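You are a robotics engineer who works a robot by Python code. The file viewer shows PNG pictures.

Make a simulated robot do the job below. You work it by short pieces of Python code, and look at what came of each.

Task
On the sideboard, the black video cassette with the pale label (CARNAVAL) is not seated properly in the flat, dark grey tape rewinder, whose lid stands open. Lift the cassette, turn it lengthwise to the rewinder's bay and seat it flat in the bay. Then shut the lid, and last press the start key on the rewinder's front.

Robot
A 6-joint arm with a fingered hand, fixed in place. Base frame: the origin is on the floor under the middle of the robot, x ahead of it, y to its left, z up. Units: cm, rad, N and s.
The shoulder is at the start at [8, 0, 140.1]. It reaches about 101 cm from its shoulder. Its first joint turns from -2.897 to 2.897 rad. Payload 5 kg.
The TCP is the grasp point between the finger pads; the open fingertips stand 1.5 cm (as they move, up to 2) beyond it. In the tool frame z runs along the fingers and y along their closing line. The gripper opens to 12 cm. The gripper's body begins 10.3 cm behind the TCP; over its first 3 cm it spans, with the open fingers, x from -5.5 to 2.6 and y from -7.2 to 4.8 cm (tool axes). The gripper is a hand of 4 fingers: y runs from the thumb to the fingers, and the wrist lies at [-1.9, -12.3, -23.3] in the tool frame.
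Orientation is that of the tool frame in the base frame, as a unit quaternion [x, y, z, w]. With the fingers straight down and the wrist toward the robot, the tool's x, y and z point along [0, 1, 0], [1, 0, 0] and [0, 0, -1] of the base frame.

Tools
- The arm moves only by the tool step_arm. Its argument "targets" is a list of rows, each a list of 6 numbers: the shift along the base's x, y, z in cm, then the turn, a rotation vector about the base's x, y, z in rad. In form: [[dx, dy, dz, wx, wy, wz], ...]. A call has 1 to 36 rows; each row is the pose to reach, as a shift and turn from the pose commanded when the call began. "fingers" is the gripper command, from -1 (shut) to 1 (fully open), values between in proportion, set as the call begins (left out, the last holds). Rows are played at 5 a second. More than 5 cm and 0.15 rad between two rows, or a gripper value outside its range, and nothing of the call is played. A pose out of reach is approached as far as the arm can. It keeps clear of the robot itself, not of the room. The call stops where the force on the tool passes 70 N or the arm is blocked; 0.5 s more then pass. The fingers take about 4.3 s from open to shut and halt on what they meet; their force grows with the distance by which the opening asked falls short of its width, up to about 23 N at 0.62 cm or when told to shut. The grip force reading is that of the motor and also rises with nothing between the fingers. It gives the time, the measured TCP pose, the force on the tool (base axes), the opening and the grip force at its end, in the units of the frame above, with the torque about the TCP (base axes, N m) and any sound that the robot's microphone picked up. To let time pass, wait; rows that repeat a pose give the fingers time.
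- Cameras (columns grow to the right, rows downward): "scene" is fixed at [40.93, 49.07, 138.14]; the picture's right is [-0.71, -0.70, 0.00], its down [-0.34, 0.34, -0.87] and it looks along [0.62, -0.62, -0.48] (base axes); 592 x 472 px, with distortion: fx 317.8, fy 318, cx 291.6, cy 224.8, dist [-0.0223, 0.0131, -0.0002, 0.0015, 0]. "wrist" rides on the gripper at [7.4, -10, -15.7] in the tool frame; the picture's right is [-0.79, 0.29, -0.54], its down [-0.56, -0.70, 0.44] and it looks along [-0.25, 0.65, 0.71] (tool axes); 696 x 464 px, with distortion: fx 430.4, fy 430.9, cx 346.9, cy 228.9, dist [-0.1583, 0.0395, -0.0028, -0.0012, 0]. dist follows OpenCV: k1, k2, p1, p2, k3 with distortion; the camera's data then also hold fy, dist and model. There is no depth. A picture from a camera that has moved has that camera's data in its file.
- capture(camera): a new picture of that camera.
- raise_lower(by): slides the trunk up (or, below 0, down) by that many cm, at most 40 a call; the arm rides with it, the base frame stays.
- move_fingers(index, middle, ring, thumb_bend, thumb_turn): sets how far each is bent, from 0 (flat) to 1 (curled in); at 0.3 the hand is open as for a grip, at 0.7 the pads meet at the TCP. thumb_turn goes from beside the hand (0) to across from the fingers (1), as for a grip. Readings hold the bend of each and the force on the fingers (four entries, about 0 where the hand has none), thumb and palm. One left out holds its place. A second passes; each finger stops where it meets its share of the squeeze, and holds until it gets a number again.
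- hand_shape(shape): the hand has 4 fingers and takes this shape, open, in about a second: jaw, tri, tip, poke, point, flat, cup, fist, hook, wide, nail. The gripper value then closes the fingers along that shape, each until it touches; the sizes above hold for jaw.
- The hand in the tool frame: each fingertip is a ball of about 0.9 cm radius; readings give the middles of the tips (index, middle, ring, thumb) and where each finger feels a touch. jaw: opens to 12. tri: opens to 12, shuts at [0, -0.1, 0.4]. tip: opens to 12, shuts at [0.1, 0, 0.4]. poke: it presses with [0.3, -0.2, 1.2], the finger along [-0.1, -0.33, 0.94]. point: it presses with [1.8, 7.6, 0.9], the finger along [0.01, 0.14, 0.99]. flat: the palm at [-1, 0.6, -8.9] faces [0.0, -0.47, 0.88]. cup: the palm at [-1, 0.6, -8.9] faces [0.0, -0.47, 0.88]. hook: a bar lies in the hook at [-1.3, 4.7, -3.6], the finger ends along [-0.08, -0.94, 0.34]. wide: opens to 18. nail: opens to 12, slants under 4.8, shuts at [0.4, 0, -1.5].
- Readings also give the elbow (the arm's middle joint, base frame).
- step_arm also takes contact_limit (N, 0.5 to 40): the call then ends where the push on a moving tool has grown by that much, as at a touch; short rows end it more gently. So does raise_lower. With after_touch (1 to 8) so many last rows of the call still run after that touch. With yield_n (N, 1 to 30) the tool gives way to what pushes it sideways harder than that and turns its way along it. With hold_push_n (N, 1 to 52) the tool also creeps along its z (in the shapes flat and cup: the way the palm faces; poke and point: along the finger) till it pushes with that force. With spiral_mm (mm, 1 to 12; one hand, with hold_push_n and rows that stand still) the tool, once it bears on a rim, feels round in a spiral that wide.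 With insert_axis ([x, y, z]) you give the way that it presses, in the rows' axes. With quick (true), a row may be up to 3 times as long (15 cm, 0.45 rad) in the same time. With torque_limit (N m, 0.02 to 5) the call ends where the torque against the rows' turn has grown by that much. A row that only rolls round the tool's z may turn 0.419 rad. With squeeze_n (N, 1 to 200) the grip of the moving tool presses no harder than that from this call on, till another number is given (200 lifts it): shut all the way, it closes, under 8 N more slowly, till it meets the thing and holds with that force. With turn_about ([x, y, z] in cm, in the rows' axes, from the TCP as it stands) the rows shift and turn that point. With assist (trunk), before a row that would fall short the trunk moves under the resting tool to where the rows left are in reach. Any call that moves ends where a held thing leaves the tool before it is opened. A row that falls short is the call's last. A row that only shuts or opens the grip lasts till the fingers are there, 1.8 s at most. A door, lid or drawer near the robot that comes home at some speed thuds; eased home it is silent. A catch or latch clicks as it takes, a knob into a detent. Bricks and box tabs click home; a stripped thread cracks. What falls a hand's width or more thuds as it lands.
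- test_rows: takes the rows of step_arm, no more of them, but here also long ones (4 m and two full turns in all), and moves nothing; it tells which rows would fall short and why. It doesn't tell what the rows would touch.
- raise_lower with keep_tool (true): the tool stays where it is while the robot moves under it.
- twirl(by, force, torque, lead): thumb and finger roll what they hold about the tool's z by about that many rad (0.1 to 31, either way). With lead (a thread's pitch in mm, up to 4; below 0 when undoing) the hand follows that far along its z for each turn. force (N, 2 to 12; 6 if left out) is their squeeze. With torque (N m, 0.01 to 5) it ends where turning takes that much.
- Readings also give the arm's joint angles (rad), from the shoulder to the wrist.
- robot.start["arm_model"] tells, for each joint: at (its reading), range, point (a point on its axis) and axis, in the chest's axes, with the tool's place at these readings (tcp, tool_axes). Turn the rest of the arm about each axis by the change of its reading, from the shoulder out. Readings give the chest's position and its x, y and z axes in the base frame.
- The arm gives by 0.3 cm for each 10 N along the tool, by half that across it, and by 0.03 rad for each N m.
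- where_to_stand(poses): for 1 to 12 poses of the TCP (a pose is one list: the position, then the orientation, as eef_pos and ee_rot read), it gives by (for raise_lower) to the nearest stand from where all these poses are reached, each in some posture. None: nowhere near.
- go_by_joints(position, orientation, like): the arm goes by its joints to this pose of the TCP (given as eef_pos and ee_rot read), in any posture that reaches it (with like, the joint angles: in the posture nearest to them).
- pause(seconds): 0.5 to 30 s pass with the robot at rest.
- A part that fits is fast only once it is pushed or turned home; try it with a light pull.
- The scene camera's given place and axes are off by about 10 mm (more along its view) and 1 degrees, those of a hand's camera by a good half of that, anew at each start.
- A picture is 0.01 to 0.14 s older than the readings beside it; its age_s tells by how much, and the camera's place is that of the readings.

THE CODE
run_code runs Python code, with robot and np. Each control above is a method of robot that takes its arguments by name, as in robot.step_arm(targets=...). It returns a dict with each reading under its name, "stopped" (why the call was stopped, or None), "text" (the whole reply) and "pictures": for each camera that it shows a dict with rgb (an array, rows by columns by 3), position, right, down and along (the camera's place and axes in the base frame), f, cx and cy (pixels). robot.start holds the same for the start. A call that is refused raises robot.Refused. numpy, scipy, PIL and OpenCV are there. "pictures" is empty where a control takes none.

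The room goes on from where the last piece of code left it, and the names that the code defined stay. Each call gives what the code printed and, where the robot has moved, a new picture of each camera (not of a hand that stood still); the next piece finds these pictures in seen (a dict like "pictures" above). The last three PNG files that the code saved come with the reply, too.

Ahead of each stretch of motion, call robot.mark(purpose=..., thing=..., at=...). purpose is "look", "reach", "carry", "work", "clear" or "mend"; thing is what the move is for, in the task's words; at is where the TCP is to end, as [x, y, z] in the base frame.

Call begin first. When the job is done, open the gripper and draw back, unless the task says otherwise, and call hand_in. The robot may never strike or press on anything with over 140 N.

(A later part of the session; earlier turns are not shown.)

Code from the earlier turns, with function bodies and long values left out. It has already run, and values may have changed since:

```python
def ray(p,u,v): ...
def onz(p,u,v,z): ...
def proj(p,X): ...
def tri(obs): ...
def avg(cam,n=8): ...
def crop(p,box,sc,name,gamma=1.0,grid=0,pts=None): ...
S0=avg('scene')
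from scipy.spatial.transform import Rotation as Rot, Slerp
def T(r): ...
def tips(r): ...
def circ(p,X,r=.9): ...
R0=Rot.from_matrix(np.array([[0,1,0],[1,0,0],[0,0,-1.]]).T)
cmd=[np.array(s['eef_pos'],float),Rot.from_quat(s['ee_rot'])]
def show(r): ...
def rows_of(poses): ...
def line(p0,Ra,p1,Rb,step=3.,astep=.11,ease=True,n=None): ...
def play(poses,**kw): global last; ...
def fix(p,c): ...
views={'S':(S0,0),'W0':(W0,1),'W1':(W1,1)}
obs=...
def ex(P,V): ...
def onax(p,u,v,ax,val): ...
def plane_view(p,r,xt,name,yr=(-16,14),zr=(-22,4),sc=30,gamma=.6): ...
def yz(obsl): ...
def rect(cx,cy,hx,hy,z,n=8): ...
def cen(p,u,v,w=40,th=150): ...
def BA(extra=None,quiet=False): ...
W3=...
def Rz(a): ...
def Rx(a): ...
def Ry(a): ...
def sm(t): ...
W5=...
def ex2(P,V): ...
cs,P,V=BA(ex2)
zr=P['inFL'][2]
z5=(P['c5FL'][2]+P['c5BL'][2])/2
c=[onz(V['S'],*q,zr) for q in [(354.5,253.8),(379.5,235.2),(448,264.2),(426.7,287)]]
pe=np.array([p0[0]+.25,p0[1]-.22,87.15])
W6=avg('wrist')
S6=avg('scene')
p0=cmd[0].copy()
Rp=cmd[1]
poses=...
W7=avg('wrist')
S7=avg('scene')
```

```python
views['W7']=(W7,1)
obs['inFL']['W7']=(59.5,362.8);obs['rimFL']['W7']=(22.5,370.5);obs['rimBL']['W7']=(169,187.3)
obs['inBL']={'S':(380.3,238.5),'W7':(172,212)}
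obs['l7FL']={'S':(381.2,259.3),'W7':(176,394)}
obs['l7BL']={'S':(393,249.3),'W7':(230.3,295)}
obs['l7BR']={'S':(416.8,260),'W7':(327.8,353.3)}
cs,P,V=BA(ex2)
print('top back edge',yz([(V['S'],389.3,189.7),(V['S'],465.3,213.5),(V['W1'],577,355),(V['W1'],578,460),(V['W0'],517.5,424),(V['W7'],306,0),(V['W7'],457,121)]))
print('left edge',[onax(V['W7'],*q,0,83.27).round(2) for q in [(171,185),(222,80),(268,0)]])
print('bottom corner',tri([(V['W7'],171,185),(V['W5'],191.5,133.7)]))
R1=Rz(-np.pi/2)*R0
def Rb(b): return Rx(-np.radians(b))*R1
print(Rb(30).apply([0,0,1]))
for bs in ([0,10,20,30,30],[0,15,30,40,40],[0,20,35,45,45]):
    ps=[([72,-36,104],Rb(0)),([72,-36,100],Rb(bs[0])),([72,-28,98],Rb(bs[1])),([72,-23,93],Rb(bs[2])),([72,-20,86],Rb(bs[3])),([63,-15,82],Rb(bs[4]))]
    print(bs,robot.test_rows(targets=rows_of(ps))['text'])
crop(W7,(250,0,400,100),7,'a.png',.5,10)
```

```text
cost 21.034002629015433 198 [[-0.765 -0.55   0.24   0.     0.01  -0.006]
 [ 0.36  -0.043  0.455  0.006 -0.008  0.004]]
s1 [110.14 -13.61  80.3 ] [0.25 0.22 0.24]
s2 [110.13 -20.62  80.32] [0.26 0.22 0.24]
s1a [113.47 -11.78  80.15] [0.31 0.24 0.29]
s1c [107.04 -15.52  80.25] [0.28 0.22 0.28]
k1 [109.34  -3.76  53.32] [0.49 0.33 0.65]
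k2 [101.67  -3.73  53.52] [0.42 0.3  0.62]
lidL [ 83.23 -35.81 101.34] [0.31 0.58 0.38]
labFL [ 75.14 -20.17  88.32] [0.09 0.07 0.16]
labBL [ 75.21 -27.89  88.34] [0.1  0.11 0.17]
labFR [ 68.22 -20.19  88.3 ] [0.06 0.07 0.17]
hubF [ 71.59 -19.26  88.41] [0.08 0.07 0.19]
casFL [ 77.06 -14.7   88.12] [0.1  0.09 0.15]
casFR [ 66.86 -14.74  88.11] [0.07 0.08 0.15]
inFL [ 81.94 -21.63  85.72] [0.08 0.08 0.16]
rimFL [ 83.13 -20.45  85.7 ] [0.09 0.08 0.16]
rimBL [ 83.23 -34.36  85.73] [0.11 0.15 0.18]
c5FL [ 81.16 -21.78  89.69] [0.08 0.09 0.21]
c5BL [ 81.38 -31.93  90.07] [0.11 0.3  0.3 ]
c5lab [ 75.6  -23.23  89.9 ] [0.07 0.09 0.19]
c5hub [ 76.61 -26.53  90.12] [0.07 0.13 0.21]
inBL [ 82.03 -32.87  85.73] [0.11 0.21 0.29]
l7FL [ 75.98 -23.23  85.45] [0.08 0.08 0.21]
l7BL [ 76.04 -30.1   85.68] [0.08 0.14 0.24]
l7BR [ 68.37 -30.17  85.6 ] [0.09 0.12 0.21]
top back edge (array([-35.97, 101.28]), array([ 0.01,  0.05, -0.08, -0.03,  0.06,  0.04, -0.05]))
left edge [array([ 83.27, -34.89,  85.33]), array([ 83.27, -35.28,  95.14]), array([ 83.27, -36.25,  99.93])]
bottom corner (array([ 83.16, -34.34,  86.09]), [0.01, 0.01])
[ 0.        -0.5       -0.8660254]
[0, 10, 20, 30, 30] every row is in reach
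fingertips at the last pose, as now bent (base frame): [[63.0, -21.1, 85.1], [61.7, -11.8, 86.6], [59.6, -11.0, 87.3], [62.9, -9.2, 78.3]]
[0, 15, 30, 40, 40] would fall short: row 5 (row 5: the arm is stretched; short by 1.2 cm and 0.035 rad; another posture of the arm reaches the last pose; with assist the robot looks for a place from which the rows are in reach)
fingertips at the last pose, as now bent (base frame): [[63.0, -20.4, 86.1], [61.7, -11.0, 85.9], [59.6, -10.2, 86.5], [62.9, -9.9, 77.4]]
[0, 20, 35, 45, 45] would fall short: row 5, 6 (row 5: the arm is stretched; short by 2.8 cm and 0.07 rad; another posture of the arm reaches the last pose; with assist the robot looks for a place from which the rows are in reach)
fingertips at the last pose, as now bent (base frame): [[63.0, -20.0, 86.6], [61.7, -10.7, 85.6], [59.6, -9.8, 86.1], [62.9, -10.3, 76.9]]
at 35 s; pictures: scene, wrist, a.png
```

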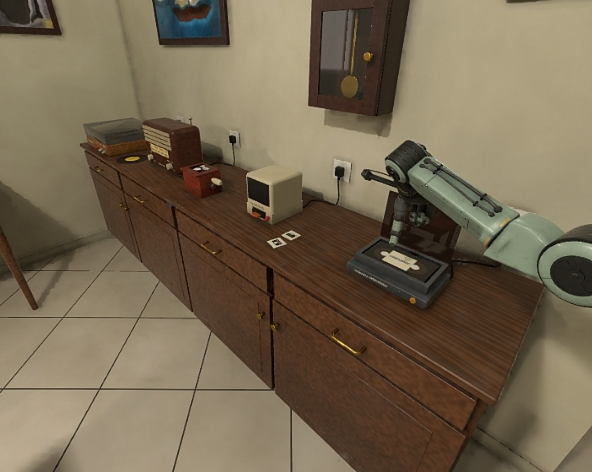

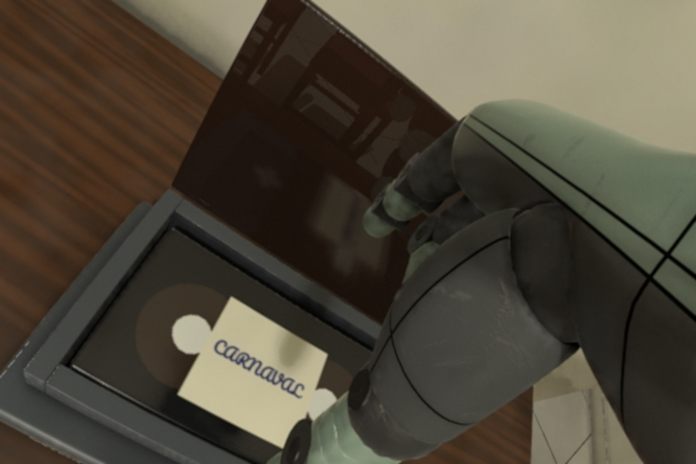

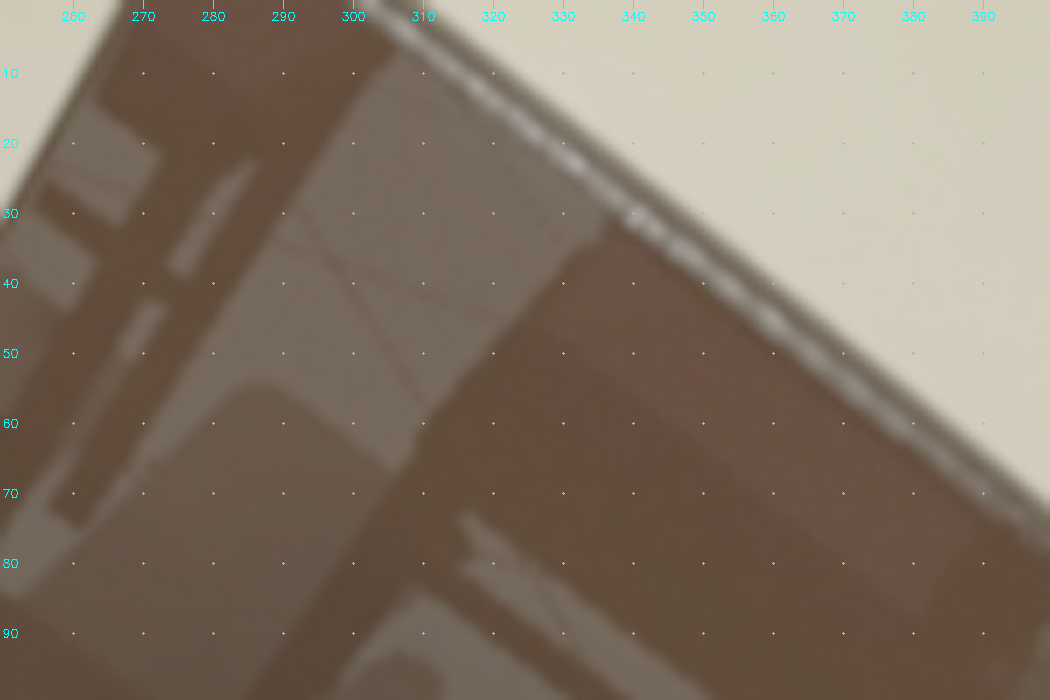

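```python
from scipy.interpolate import CubicSpline, PchipInterpolator
def spline(pts,n):
    pts=np.array(pts,float);d=np.r_[0,np.cumsum(np.linalg.norm(np.diff(pts,axis=0),axis=1))]
    f=PchipInterpolator(d/d[-1],pts);t=sm(np.arange(1,n+1)/n);return f(t),t
robot.mark(purpose='reach',thing="rewinder's lid",at=[70.5,-35.6,100.2])
ps,ts=spline([cmd[0],[71.6,-27.8,100],[71.1,-30.6,103.2],[70.7,-34,103.9],[70.5,-35.6,103.1]],16)
sl=Slerp([0,1],Rot.concatenate([cmd[1],Rb(0)]))
r8=play([(p,sl(t)) for p,t in zip(ps,ts)],fingers=-.57,contact_limit=5)
print(tips(r8).round(2))
```

```text
time_s: 42.1
eef_pos: [70.47, -35.6, 103.2]
ee_rot: [1.0, 0.002, 0.0, 0.001]
force: [-0.4, 0.1, -0.7]
ft_torque: [-0.02, -0.03, 0.0]
finger_gap: 2.31
gripper_force: 0.0
shape: tip
bend: [0.61, 0.93, 0.95, 0.62, 1.0]
finger forces: [0.0, 0.0, 0.1, 0.1, 0.0, 0.1]
fingertips: [[0.24, 2.08, 0.49], [-1.07, -0.53, -5.46], [-3.27, -0.84, -6.56], [-0.04, -2.27, 0.36]]
joint angles: [0.367, 0.822, 0.0, 1.196, -0.604, -1.719, 1.016]
elbow: [38.19, -11.67, 115.15]
joints allow a turn about the tool's z of: [0.698, -2.443]
trunk travel left (down, up): [-68.0, 16.0]
chest position: [0.12, -0.11, 140.03]
chest axes: [[1.0, 0.0, -0.0002], [0.0, 1.0, 0.0], [0.0002, 0.0, 1.0]]
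[[ 70.72 -37.68 102.71]
 [ 69.4  -35.06 108.66]
 [ 67.2  -34.76 109.76]
 [ 70.42 -33.33 102.84]]
at 42 s; pictures: scene, wrist
```

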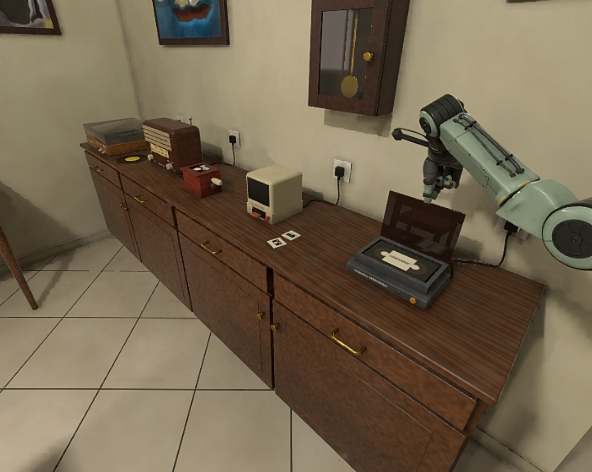

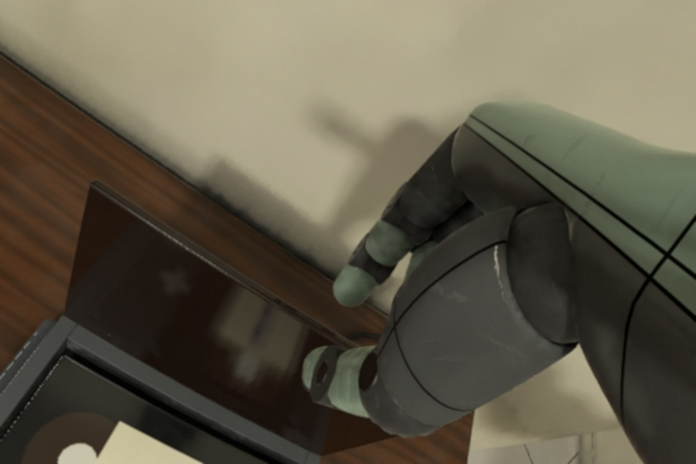

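```python
Wp=fix(seen['wrist'],cs[1]);print(tri([(Wp,94,180),(V['S'],389.3,189.7)]))
H=np.array([-34.45,86.05]);ti=np.array(r8['fingertips'][0]);tt=np.array(r8['fingertips'][3])
def lidpose(al,ri,ni,be,x=70.7):
    a=np.radians(al);q=H+ri*np.array([np.cos(a),np.sin(a)])+ni*np.array([-np.sin(a),np.cos(a)])
    R=Rb(be);return (np.array([x,*q])-R.apply(ti),R)
def beta(al): return 30*sm((97-al)/72)
poses=[lidpose(95,16.1,1.8,0),lidpose(95,15.2,1.8,0),lidpose(95,14.3,1.7,0),lidpose(95,13.7,1.3,0)]
als=[92,88,84,80,76,72,68,64,60,57,55]
poses+=[lidpose(a,13.5-.6*sm((85-a)/30),1.15,beta(a)) for a in als]
robot.mark(purpose='work',thing="rewinder's lid",at=poses[-1][0].tolist())
r9=play(poses,contact_limit=8)
print(tips(r9).round(2))
S9=avg('scene',3);W9=avg('wrist',3)
crop(S9,(340,170,475,320),7,'b.png',.6,10)
crop(W9,(0,0,696,464),2,'a.png',.55,20)
```

```text
(array([ 83.06, -35.68, 101.41]), [0.1, 0.1])
time_s: 47.8
eef_pos: [70.29, -25.97, 96.9]
ee_rot: [0.986, 0.002, 0.0, 0.166]
force: [0.5, -1.0, 0.1]
ft_torque: [-0.01, 0.0, 0.0]
finger_gap: 2.47
gripper_force: 0.1
shape: tip
bend: [0.61, 0.93, 0.95, 0.62, 1.0]
finger forces: [0.3, 0.0, 0.0, 0.0, 0.1, 0.0]
fingertips: [[0.08, 2.26, 0.53], [-1.07, -0.53, -5.46], [-3.27, -0.84, -6.56], [-0.04, -2.27, 0.36]]
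joint angles: [0.112, 0.625, 0.0, 1.225, -0.97, -1.632, 1.276]
elbow: [34.68, -3.16, 109.42]
joints allow a turn about the tool's z of: [0.698, -3.316]
trunk travel left (down, up): [-68.0, 16.0]
chest position: [0.11, -0.11, 140.03]
chest axes: [[1.0, 0.0, -0.0001], [0.0, 1.0, 0.0], [0.0001, 0.0, 1.0]]
[[ 70.38 -28.28  97.14]
 [ 69.21 -23.69 101.89]
 [ 67.01 -23.04 102.83]
 [ 70.24 -23.94  95.82]]
at 48 s; pictures: scene, wrist, b.png, a.png
```

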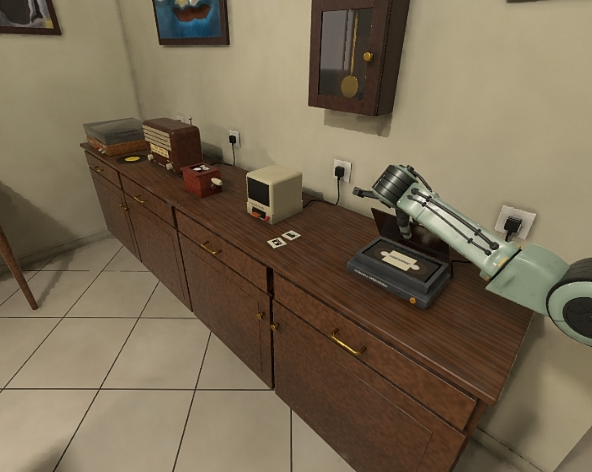

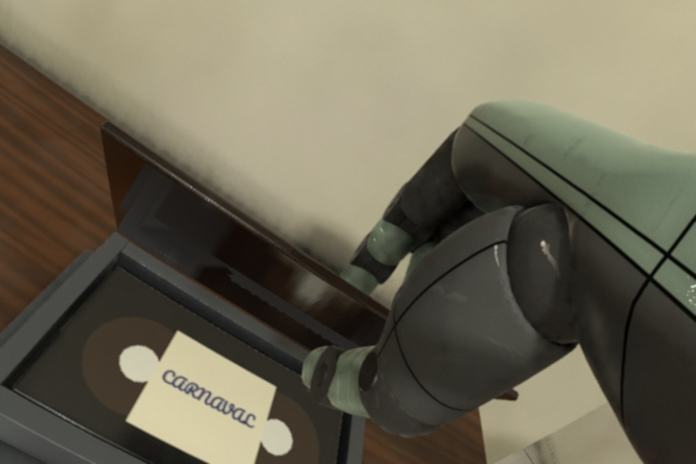

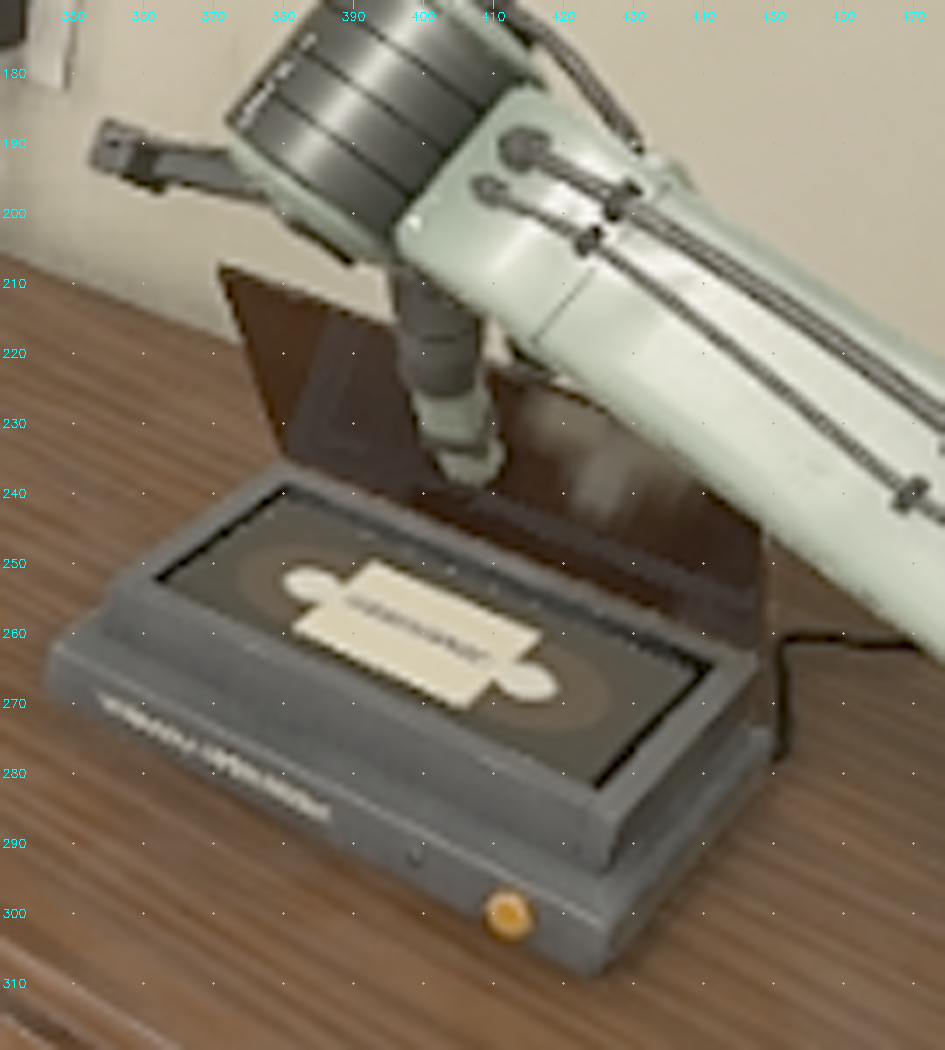

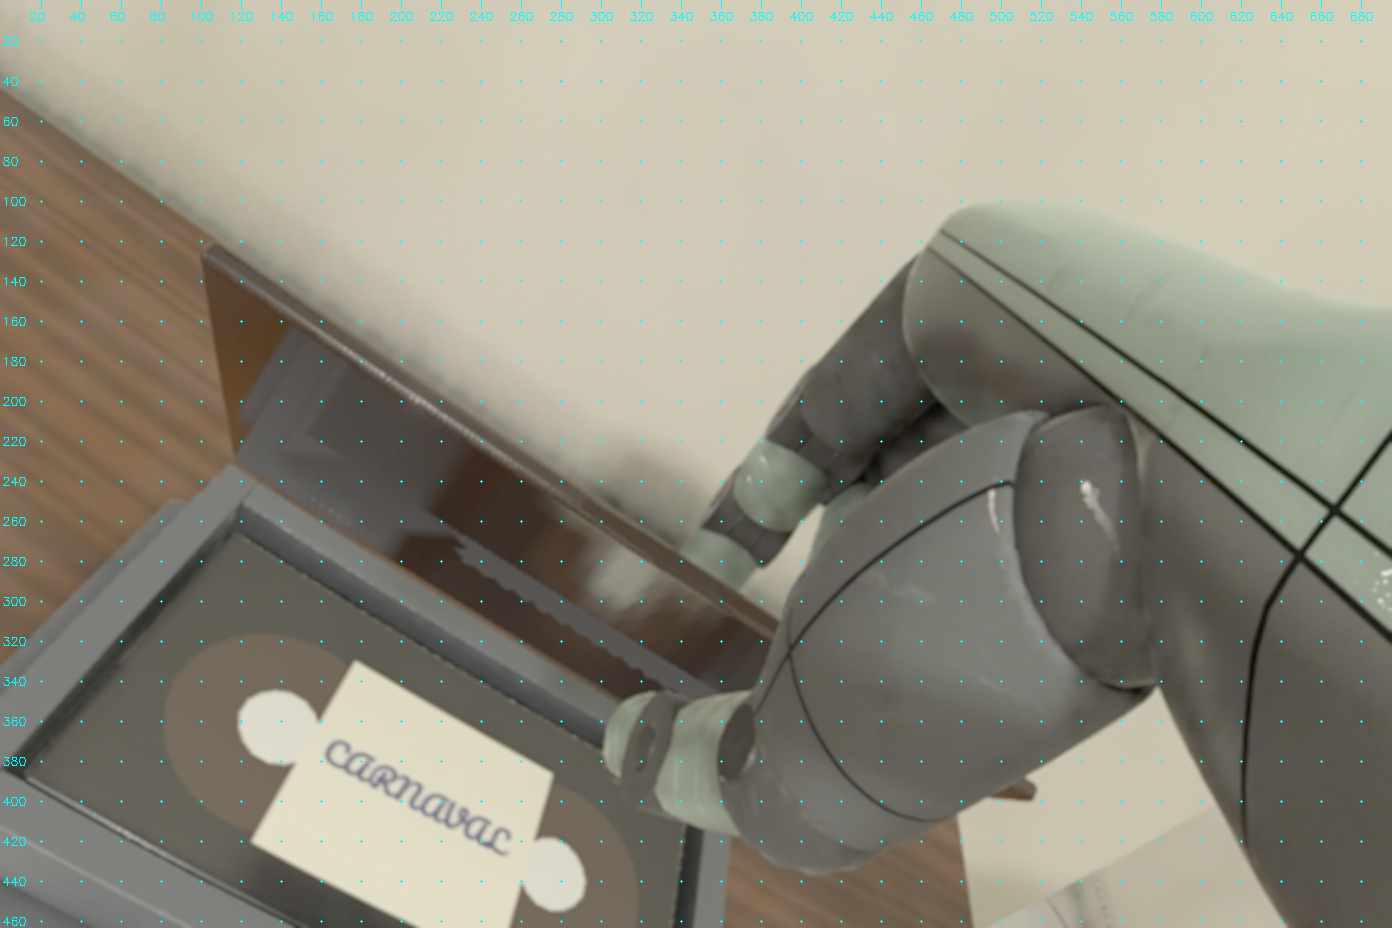

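```python
Wp=fix(W9,cs[1]);X,_=tri([(Wp,103,124),(V['S'],370.7,207.5)]);print(X,_,np.degrees(np.arctan2(X[2]-H[1],X[1]-H[0])),np.linalg.norm(X[1:]-H))
als=[53,50,46,42,38,34,30,26,22,18,14,11,8,6,4.5,3.3,2.3,1.5,.8,.2,-.3,-.8,-1.2,-1.6]
poses=[lidpose(a,13.0,1.15,beta(a)) for a in als]
robot.mark(purpose='work',thing="rewinder's lid",at=poses[-1][0].tolist())
r10=play(poses,contact_limit=6)
print(tips(r10).round(2))
S10=avg('scene',3);W10=avg('wrist',3)
crop(S10,(340,170,475,320),7,'b.png',.6,10)
crop(W10,(0,0,696,464),2,'a.png',.55,20)
```

```text
[ 82.68 -25.06  99.16] [0.01, 0.01] 54.38797651508877 16.12588602216945
time_s: 55.2
eef_pos: [70.43, -19.2, 86.61]
ee_rot: [0.965, 0.0, 0.0, 0.263]
force: [0.2, 0.5, 2.1]
ft_torque: [-0.12, -0.01, 0.03]
finger_gap: 2.42
gripper_force: 0.0
shape: tip
bend: [0.6, 0.93, 0.95, 0.62, 1.0]
finger forces: [3.3, 0.1, 0.0, 0.0, 0.1, 0.1]
fingertips: [[0.08, 2.26, 0.53], [-1.07, -0.53, -5.46], [-3.27, -0.84, -6.56], [-0.04, -2.27, 0.36]]
touch: [[0.41, 2.32, 1.52], -, -, -]
joint angles: [-0.051, 0.649, 0.0, 0.752, -1.175, -1.552, 1.745]
elbow: [36.01, 1.24, 109.89]
joints allow a turn about the tool's z of: [0.175, -3.316]
trunk travel left (down, up): [-68.0, 16.0]
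chest position: [0.03, 0.07, 140.12]
chest axes: [[1.0, -0.0001, 0.0003], [0.0001, 1.0, -0.0002], [-0.0003, 0.0002, 1.0]]
heard: thud
stopped in row 24: the force on the tool changed by as much as was asked; the commanded pose now lies on the row's line, as far along as the tool got
[[ 70.51 -21.42  87.3 ]
 [ 69.36 -15.97  91.05]
 [ 67.16 -15.15  91.84]
 [ 70.39 -17.43  85.15]]
at 55 s; pictures: scene, wrist, b.png, a.png
```

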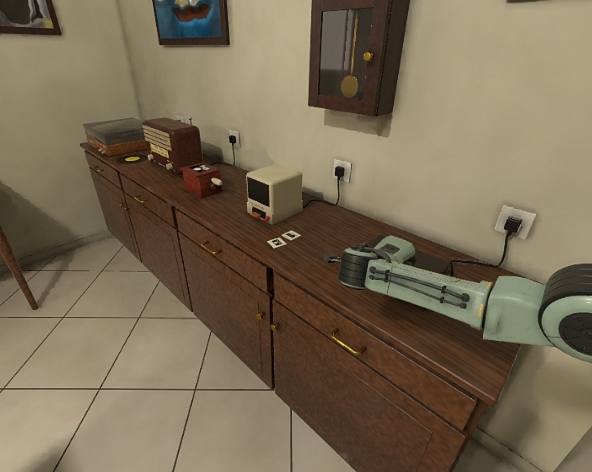

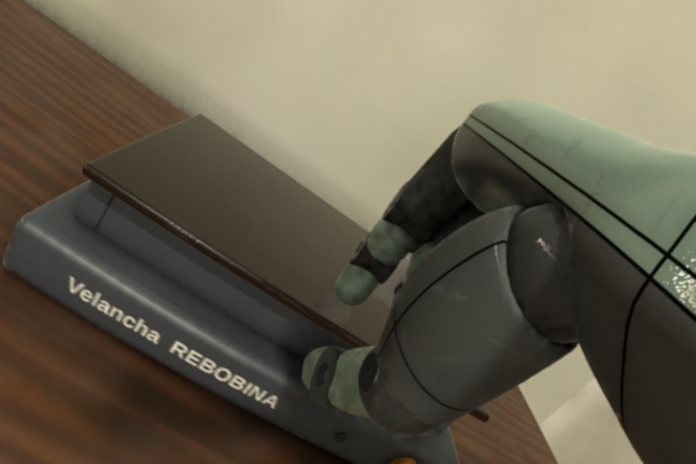

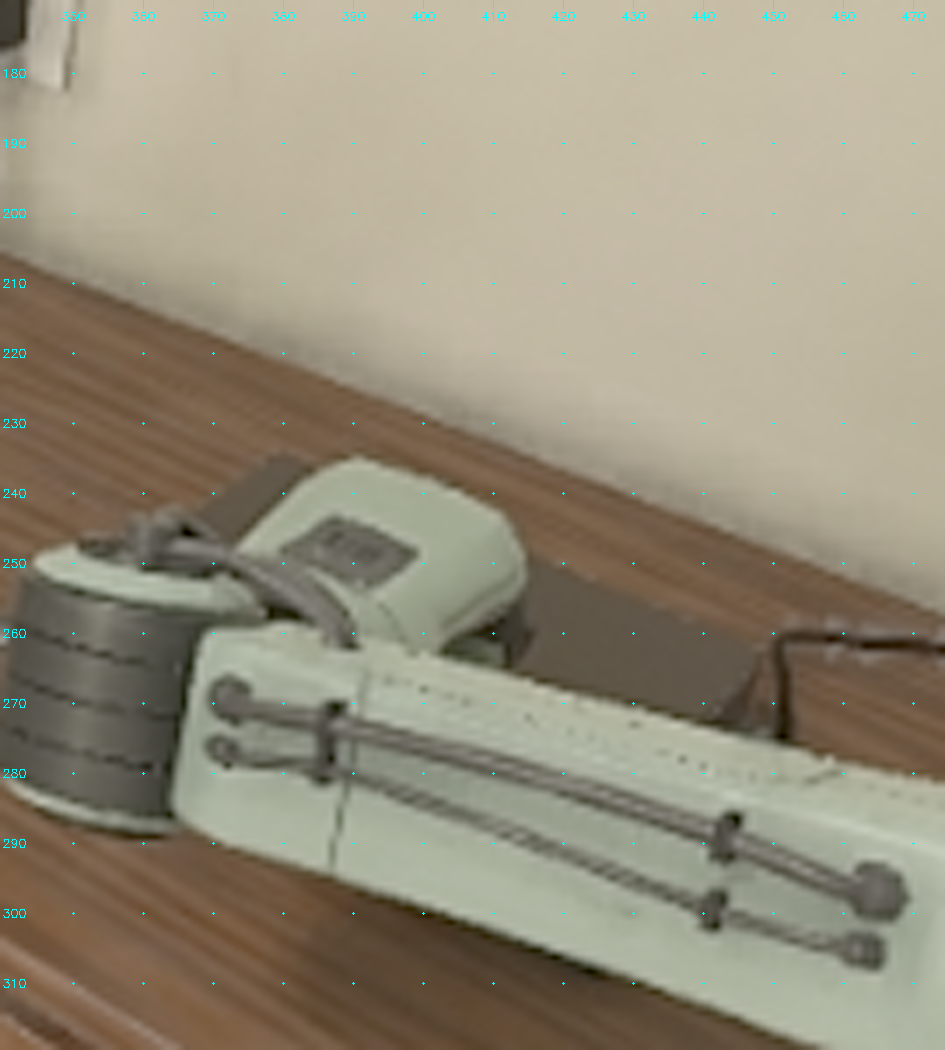

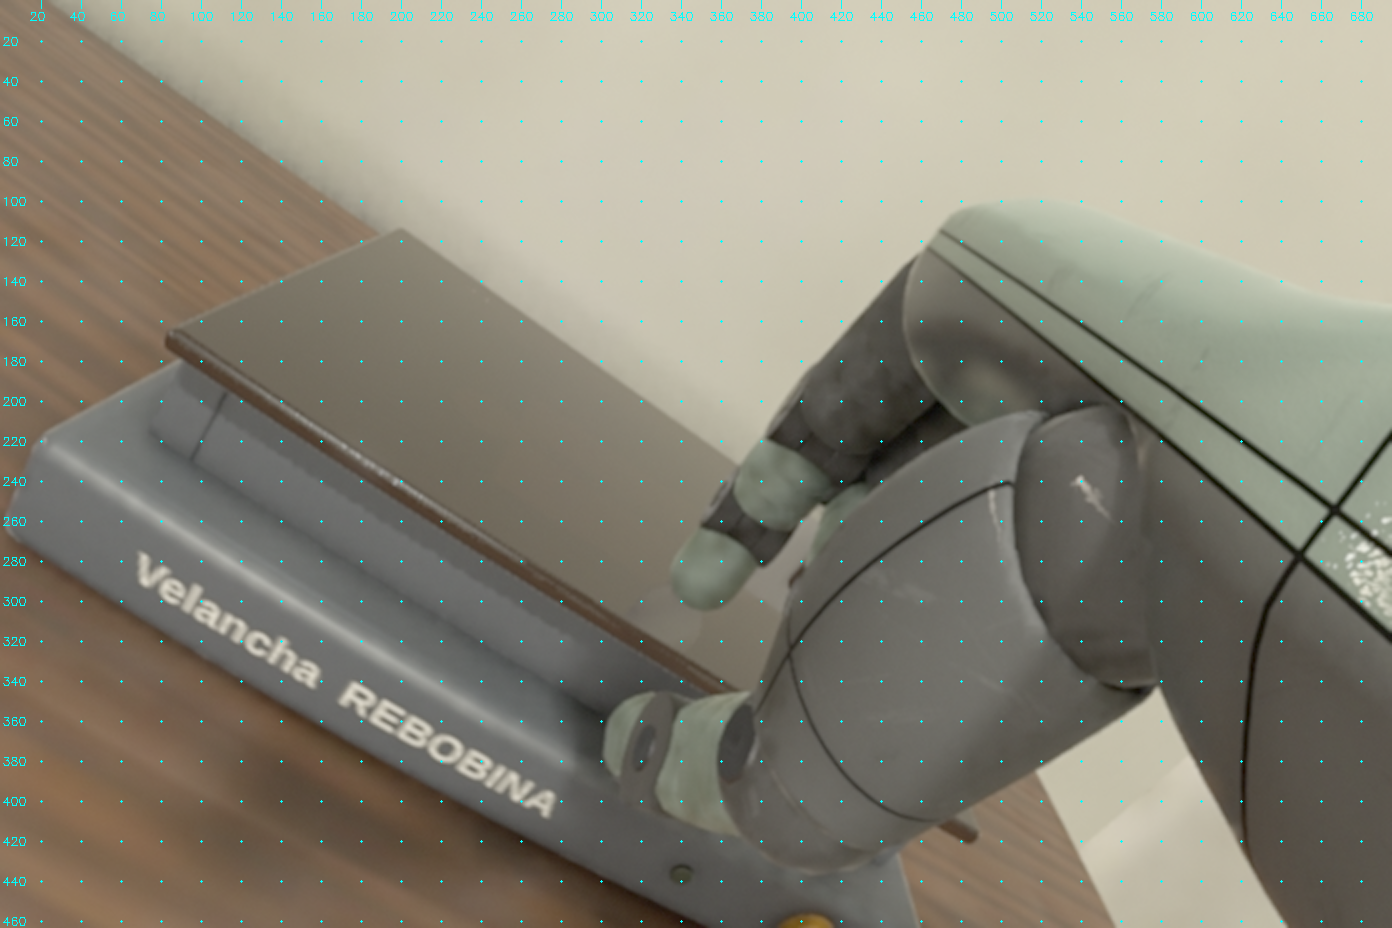

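```python
views['W10']=(W10,1)
obs['lamp']={'S':(398.7,291.8),'W10':(340.3,436),'W2':(132,400)}
obs['lidBL']={'S':(379.8,234),'W10':(200,113)}
cs,P,V=BA(ex2)
crop(S0,(392,284,432,314),24,'a.png',.7,5)
crop(W10,(320,420,470,464),7,'b.png',.6,10)
crop(W3,(70,430,130,464),12,'c.png',.6,10)
for y in (-18.6,-18.3,-18,-17.7): print(y,onax(V['S'],411.7,300.5,1,y).round(2),onax(V['W10'],402,456.5,1,y).round(2))
W3f=fix(W3,cs[1])
for z in (81.5,82,82.3): print(z,onz(V['W2'],86,455,z).round(2),onz(V['W2'],80,463,z).round(2),onz(V['W2'],96,459,z).round(2))
print('bottom',[onax(V['W10'],*q,1,P['lamp'][1]-.2).round(2) for q in [(10,272),(200,383),(345,460)]])
print('lid front',onax(V['W10'],84,167,0,83.15).round(2),onz(V['W10'],84,166,86.35).round(2),onz(V['W10'],489,414,86.35).round(2))
```

```text
cost 21.68754791606809 214 [[-0.804 -0.535  0.31   0.001  0.01  -0.007]
 [ 0.371 -0.047  0.497  0.005 -0.007  0.004]]
s1 [110.12 -13.67  80.31] [0.24 0.21 0.23]
s2 [110.11 -20.67  80.33] [0.24 0.21 0.23]
s1a [113.45 -11.85  80.15] [0.3  0.23 0.28]
s1c [107.03 -15.58  80.26] [0.26 0.21 0.27]
k1 [109.33  -3.84  53.34] [0.47 0.32 0.63]
k2 [101.66  -3.81  53.54] [0.41 0.29 0.6 ]
lidL [ 83.22 -35.83 101.36] [0.3  0.58 0.38]
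labFL [ 75.14 -20.2   88.34] [0.09 0.06 0.14]
labBL [ 75.21 -27.91  88.37] [0.1  0.11 0.16]
labFR [ 68.24 -20.22  88.33] [0.06 0.06 0.15]
hubF [ 71.6  -19.29  88.43] [0.08 0.06 0.17]
casFL [ 77.07 -14.75  88.13] [0.09 0.08 0.14]
casFR [ 66.89 -14.77  88.12] [0.07 0.07 0.14]
inFL [ 81.91 -21.65  85.78] [0.07 0.07 0.14]
rimFL [ 83.09 -20.47  85.75] [0.08 0.08 0.14]
rimBL [ 83.18 -34.33  85.78] [0.1  0.14 0.16]
c5FL [ 81.13 -21.8   89.72] [0.08 0.09 0.2 ]
c5BL [ 81.34 -31.88  90.13] [0.1  0.29 0.29]
c5lab [ 75.59 -23.25  89.93] [0.07 0.09 0.17]
c5hub [ 76.59 -26.54  90.15] [0.06 0.13 0.19]
inBL [ 81.99 -32.85  85.8 ] [0.1  0.2  0.28]
l7FL [ 75.96 -23.25  85.48] [0.07 0.08 0.19]
l7BL [ 76.02 -30.1   85.73] [0.08 0.13 0.22]
l7BR [ 68.36 -30.17  85.64] [0.09 0.12 0.19]
lamp [ 67.02 -18.29  81.73] [0.07 0.07 0.11]
lidBL [ 83.08 -34.16  86.5 ] [0.17 0.44 0.2 ]
-18.6 [ 63.3  -18.6   80.92] [ 63.22 -18.6   82.08]
-18.3 [ 63.2  -18.3   81.17] [ 63.5  -18.3   82.33]
-18 [ 63.11 -18.    81.43] [ 63.77 -18.    82.59]
-17.7 [ 63.02 -17.7   81.68] [ 64.05 -17.7   82.85]
81.5 [ 63.79 -17.77  81.5 ] [ 63.36 -17.72  81.5 ] [ 63.83 -18.27  81.5 ]
82 [ 63.77 -17.75  82.  ] [ 63.35 -17.71  82.  ] [ 63.81 -18.24  82.  ]
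82.3 [ 63.75 -17.75  82.3 ] [ 63.34 -17.7   82.3 ] [ 63.8  -18.23  82.3 ]
bottom [array([ 83.84, -18.49,  80.12]), array([ 74.15, -18.49,  80.34]), array([ 65.58, -18.49,  80.24])]
lid front [ 83.15 -19.26  86.14] [ 83.06 -18.95  86.35] [ 60.55 -19.64  86.35]
at 55 s; pictures: a.png, b.png, c.png
```

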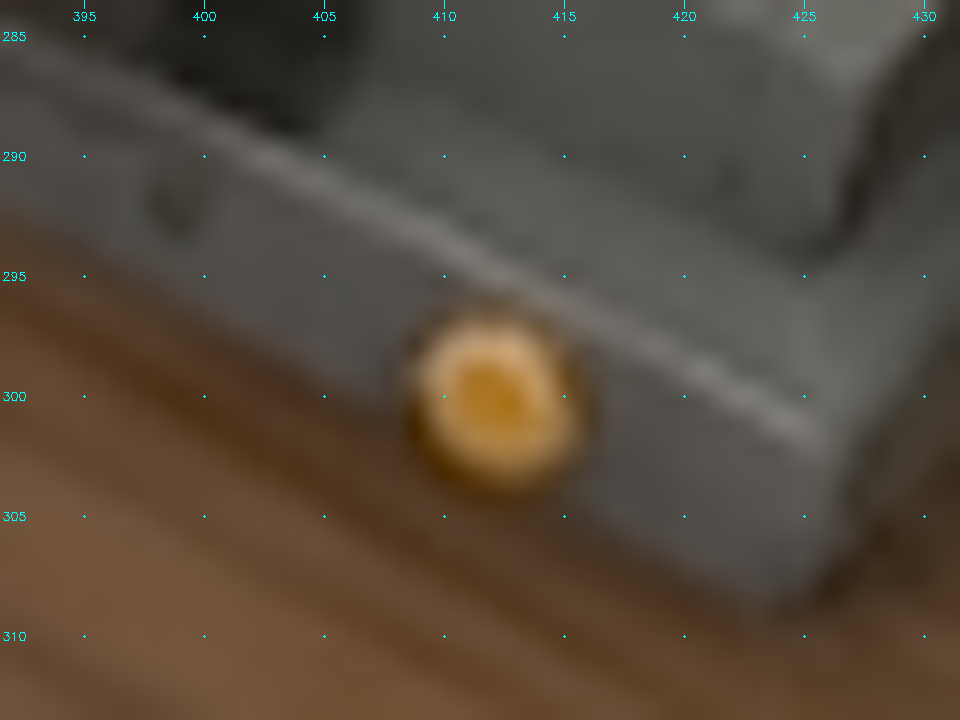

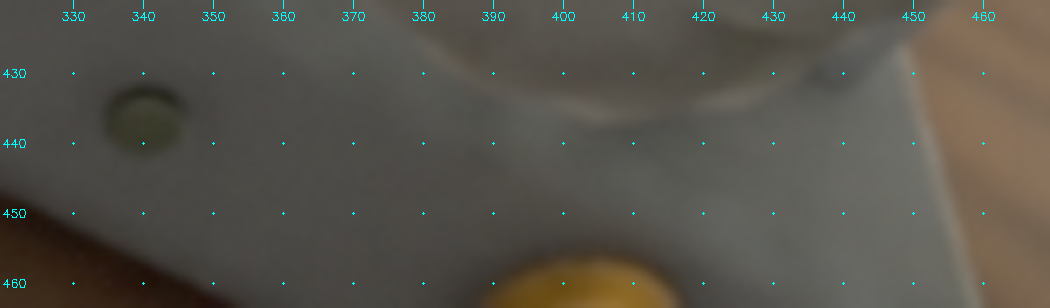

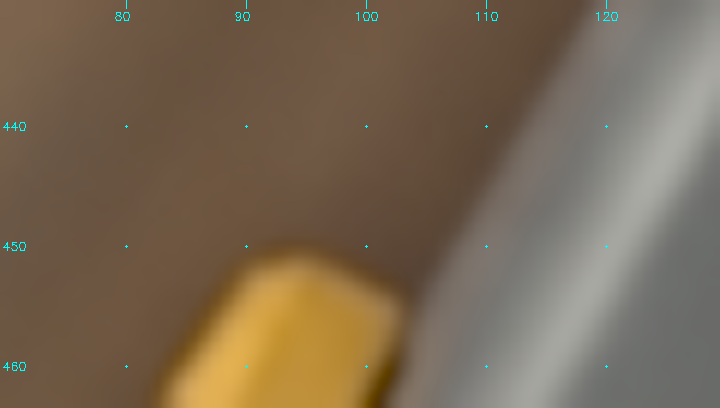

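```python
Rk=Rb(33);th=np.array([0,-6.45,.27])
pk=np.array([63.05,-15.3,81.85])-Rk.apply(th);print(pk)
robot.mark(purpose='reach',thing='start key',at=pk.tolist())
p0=cmd[0].copy()
ps,ts=spline([p0,p0+[-.5,.3,1.1],[66.5,-19.3,87.6],[63.8,-20.0,86.3],pk],18)
sl=Slerp([0,1],Rot.concatenate([cmd[1],Rk]))
poses=[(p,sl(t)) for p,t in zip(ps,ts)]
tr=robot.test_rows(targets=rows_of(poses+[(pk+[0,-2.3,0],Rk)]));print(tr['text'])
if 'every row is in reach' in tr['text']:
    r11=play(poses,fingers=.83,contact_limit=6)
    print(tips(r11).round(2))
    S11=avg('scene',3);W11=avg('wrist',3);Wp=fix(W11,cs[1])
    kc=[[63+.8*np.cos(t),-17.65,81.72+.8*np.sin(t)] for t in np.linspace(0,6.3,20)]
    crop(W11,(120,300,420,464),4,'a.png',.55,10,[proj(Wp,kc),circ(Wp,tips(r11)[3])])
```

```text
[ 63.05       -20.56237262  85.58936283]
every row is in reach
fingertips at the last pose, as now bent (base frame): [[63.1, -25.2, 86.3], [61.9, -19.7, 89.9], [59.7, -18.9, 90.6], [63.0, -21.4, 83.9]]
time_s: 59.8
eef_pos: [62.98, -20.75, 85.53]
ee_rot: [0.961, 0.002, -0.001, 0.278]
force: [0.6, -0.3, 0.5]
ft_torque: [-0.01, 0.0, -0.03]
finger_gap: 11.15
gripper_force: 0.2
shape: tip
bend: [0.32, 0.93, 0.95, 0.33, 0.98]
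finger forces: [0.1, 0.1, 0.0, 0.1, 0.1, 0.1]
fingertips: [[0.02, 6.4, 0.56], [-1.07, -0.53, -5.46], [-3.27, -0.84, -6.56], [-0.01, -6.5, 0.43]]
joint angles: [-0.038, 0.396, 0.0, 1.127, -1.208, -1.588, 1.623]
elbow: [27.53, 0.78, 104.01]
joints allow a turn about the tool's z of: [0.873, -4.189]
trunk travel left (down, up): [-68.0, 16.0]
chest position: [0.08, 0.04, 140.12]
chest axes: [[1.0, 0.0, 0.0], [0.0, 1.0, 0.0], [0.0, 0.0, 1.0]]
[[ 63.03 -26.46  88.47]
 [ 61.91 -17.39  89.87]
 [ 59.71 -16.55  90.64]
 [ 62.94 -15.48  81.7 ]]
at 60 s; pictures: scene, wrist, a.png
```

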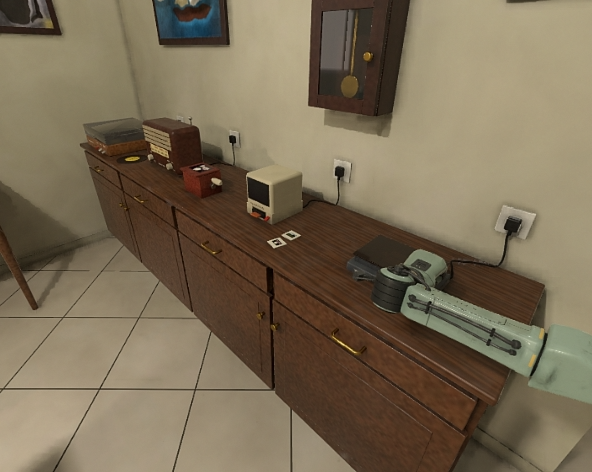

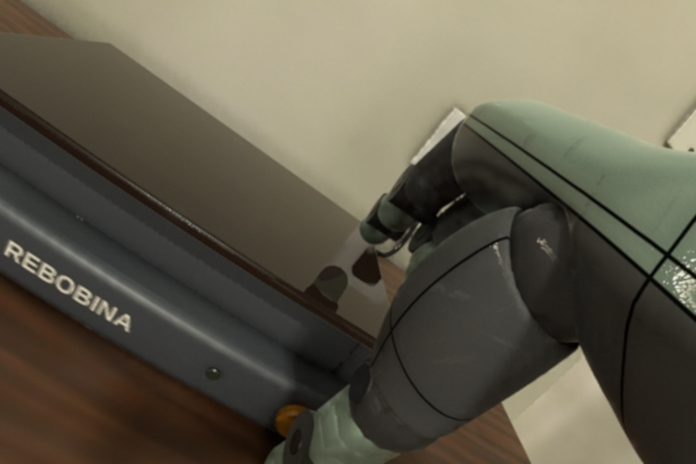

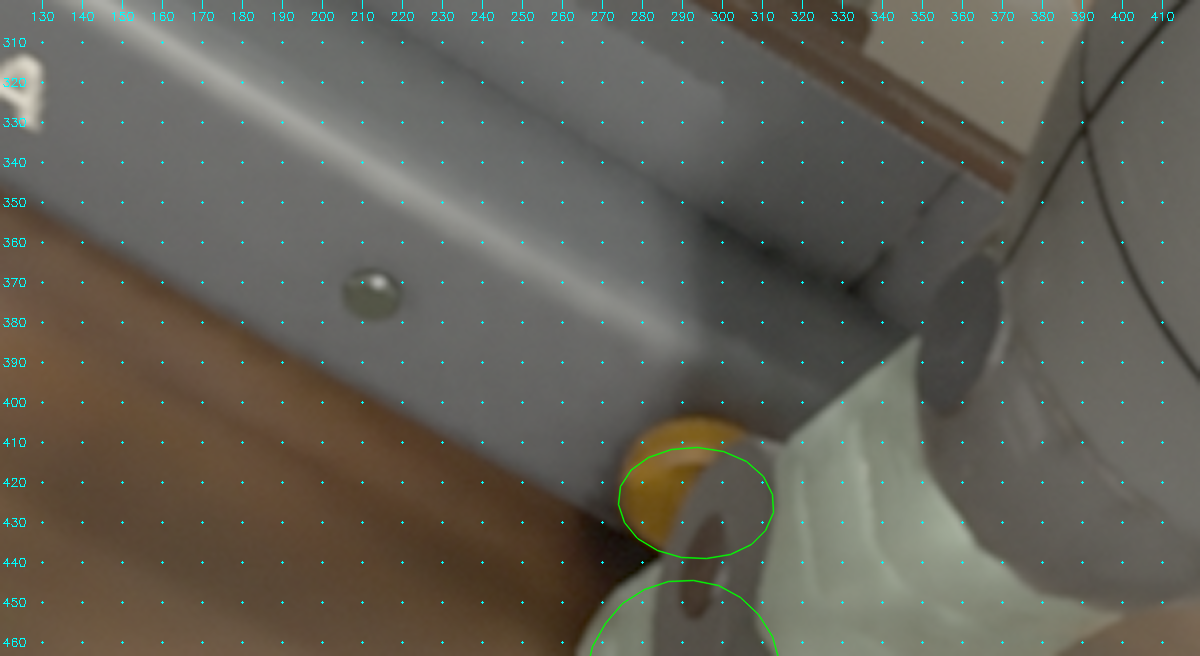

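```python
p0=cmd[0].copy()
robot.mark(purpose='work',thing='start key',at=(p0+[0,-1.9,0]).tolist())
r12=play([(p0+[0,-d,.03],Rk) for d in (.35,.75,1.1,1.3,1.45,1.6,1.72,1.84,1.95,2.05)],contact_limit=7)
print(tips(r12).round(2))
W12=avg('wrist',2);Wp=fix(W12,cs[1])
crop(W12,(120,300,420,464),4,'a.png',.55,10,[proj(Wp,kc),proj(Wp,P['lamp'])])
```

```text
time_s: 62.3
eef_pos: [63.06, -22.6, 85.61]
ee_rot: [0.96, 0.002, 0.0, 0.279]
force: [0.1, 4.1, 1.5]
ft_torque: [0.22, 0.05, 0.01]
finger_gap: 11.12
gripper_force: 0.1
shape: tip
bend: [0.32, 0.93, 0.95, 0.33, 0.98]
finger forces: [0.1, 0.0, 0.0, 0.0, 3.7, 0.0]
fingertips: [[0.02, 6.4, 0.56], [-1.07, -0.53, -5.46], [-3.27, -0.84, -6.56], [0.03, -6.69, 0.33]]
touch: [-, -, -, [-0.02, -6.06, 0.78]]
joint angles: [-0.002, 0.396, 0.0, 1.133, -1.211, -1.555, 1.609]
elbow: [27.29, 0.16, 103.86]
joints allow a turn about the tool's z of: [0.873, -4.014]
trunk travel left (down, up): [-68.0, 16.0]
chest position: [0.07, 0.08, 140.12]
chest axes: [[1.0, 0.0002, 0.0], [-0.0002, 1.0, -0.0003], [0.0, 0.0003, 1.0]]
heard: click
[[ 63.11 -28.3   88.57]
 [ 61.98 -19.23  89.94]
 [ 59.78 -18.39  90.7 ]
 [ 63.06 -17.13  81.75]]
at 62 s; pictures: scene, wrist, a.png
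```

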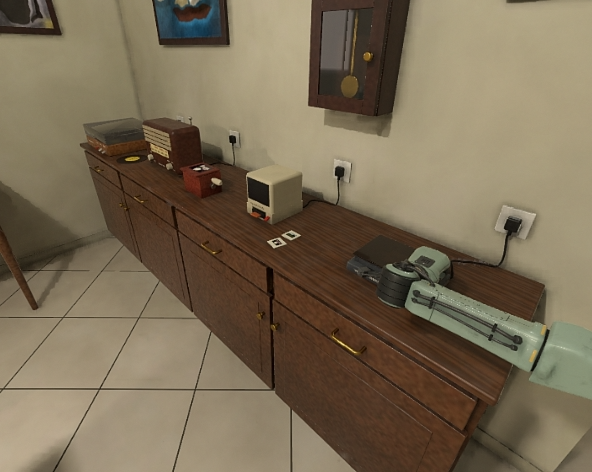

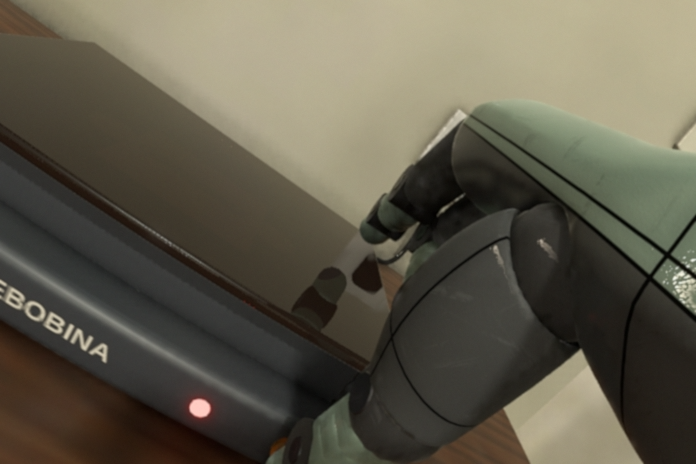

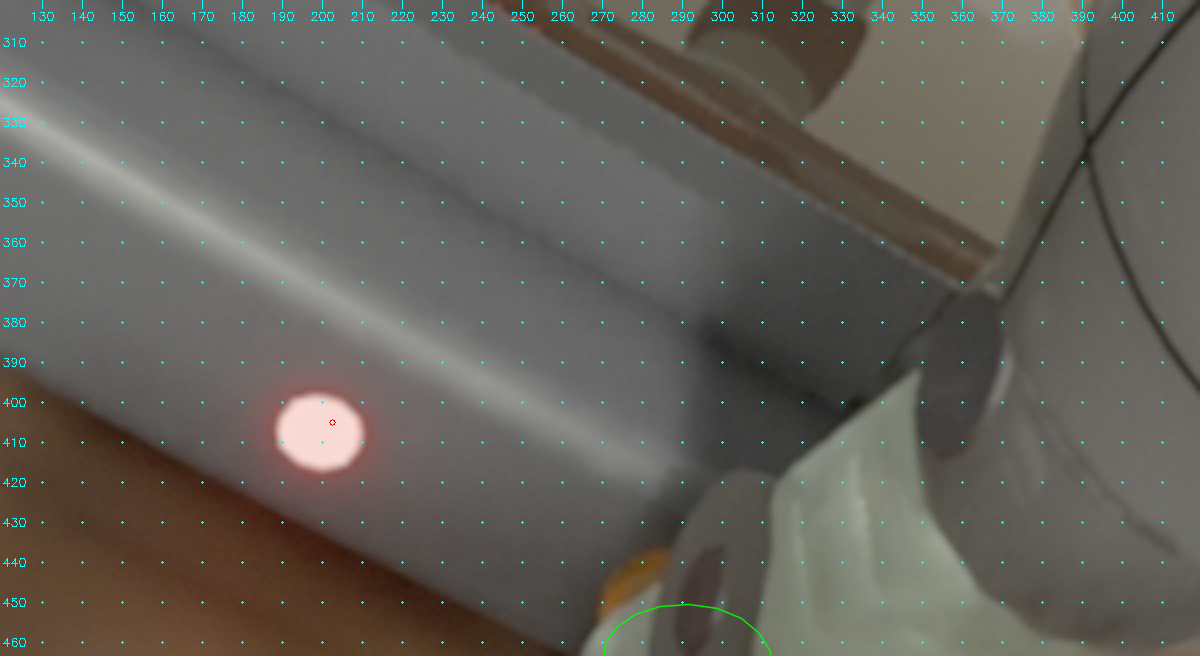

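```python
p0=cmd[0].copy();pe=np.array([63,-15,107.])
robot.mark(purpose='clear',thing='start key',at=pe.tolist())
ps,ts=spline([p0,p0+[0,1.6,.15],p0+[0,4,3],p0+[0,6,11],pe],14)
sl=Slerp([0,1],Rot.concatenate([cmd[1],Rb(15)]))
poses=[(p,sl(sm((t-.15)/.85))) for p,t in zip(ps,ts)]
tr=robot.test_rows(targets=rows_of(poses));print(tr['text'])
if 'every row is in reach' in tr['text']:
    r13=play(poses,fingers=1)
    S13=avg('scene',4)
    crop(S13,(340,200,475,320),8,'b.png',.6,10,[proj(V['S'],rect(72.1,-26.75,11.05,7.6,86.35))])
```

```text
every row is in reach
fingertips at the last pose, as now bent (base frame): [[63.0, -21.6, 108.1], [61.8, -13.4, 112.1], [59.6, -12.8, 113.0], [62.9, -8.8, 104.9]]
time_s: 65.6
eef_pos: [63.05, -15.23, 106.8]
ee_rot: [0.991, 0.001, -0.001, 0.13]
force: [0.3, 0.0, 0.0]
ft_torque: [0.02, -0.01, -0.03]
finger_gap: 11.33
gripper_force: 0.1
shape: tip
bend: [0.31, 0.93, 0.95, 0.3, 0.97]
finger forces: [0.0, 0.0, 0.0, 0.0, 0.1, 0.1]
fingertips: [[0.07, 6.8, 0.23], [-1.07, -0.53, -5.46], [-3.27, -0.84, -6.56], [-0.05, -7.03, 0.26]]
joint angles: [-0.049, 0.548, 0.0, 1.717, -1.052, -2.009, 1.009]
elbow: [32.49, 1.0, 106.82]
joints allow a turn about the tool's z of: [0.0, -2.094]
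trunk travel left (down, up): [-68.0, 16.0]
chest position: [0.07, 0.04, 140.12]
chest axes: [[1.0, 0.0, 0.0], [0.0, 1.0, 0.0], [0.0, 0.0, 1.0]]
at 68 s; pictures: scene, wrist, b.png
```

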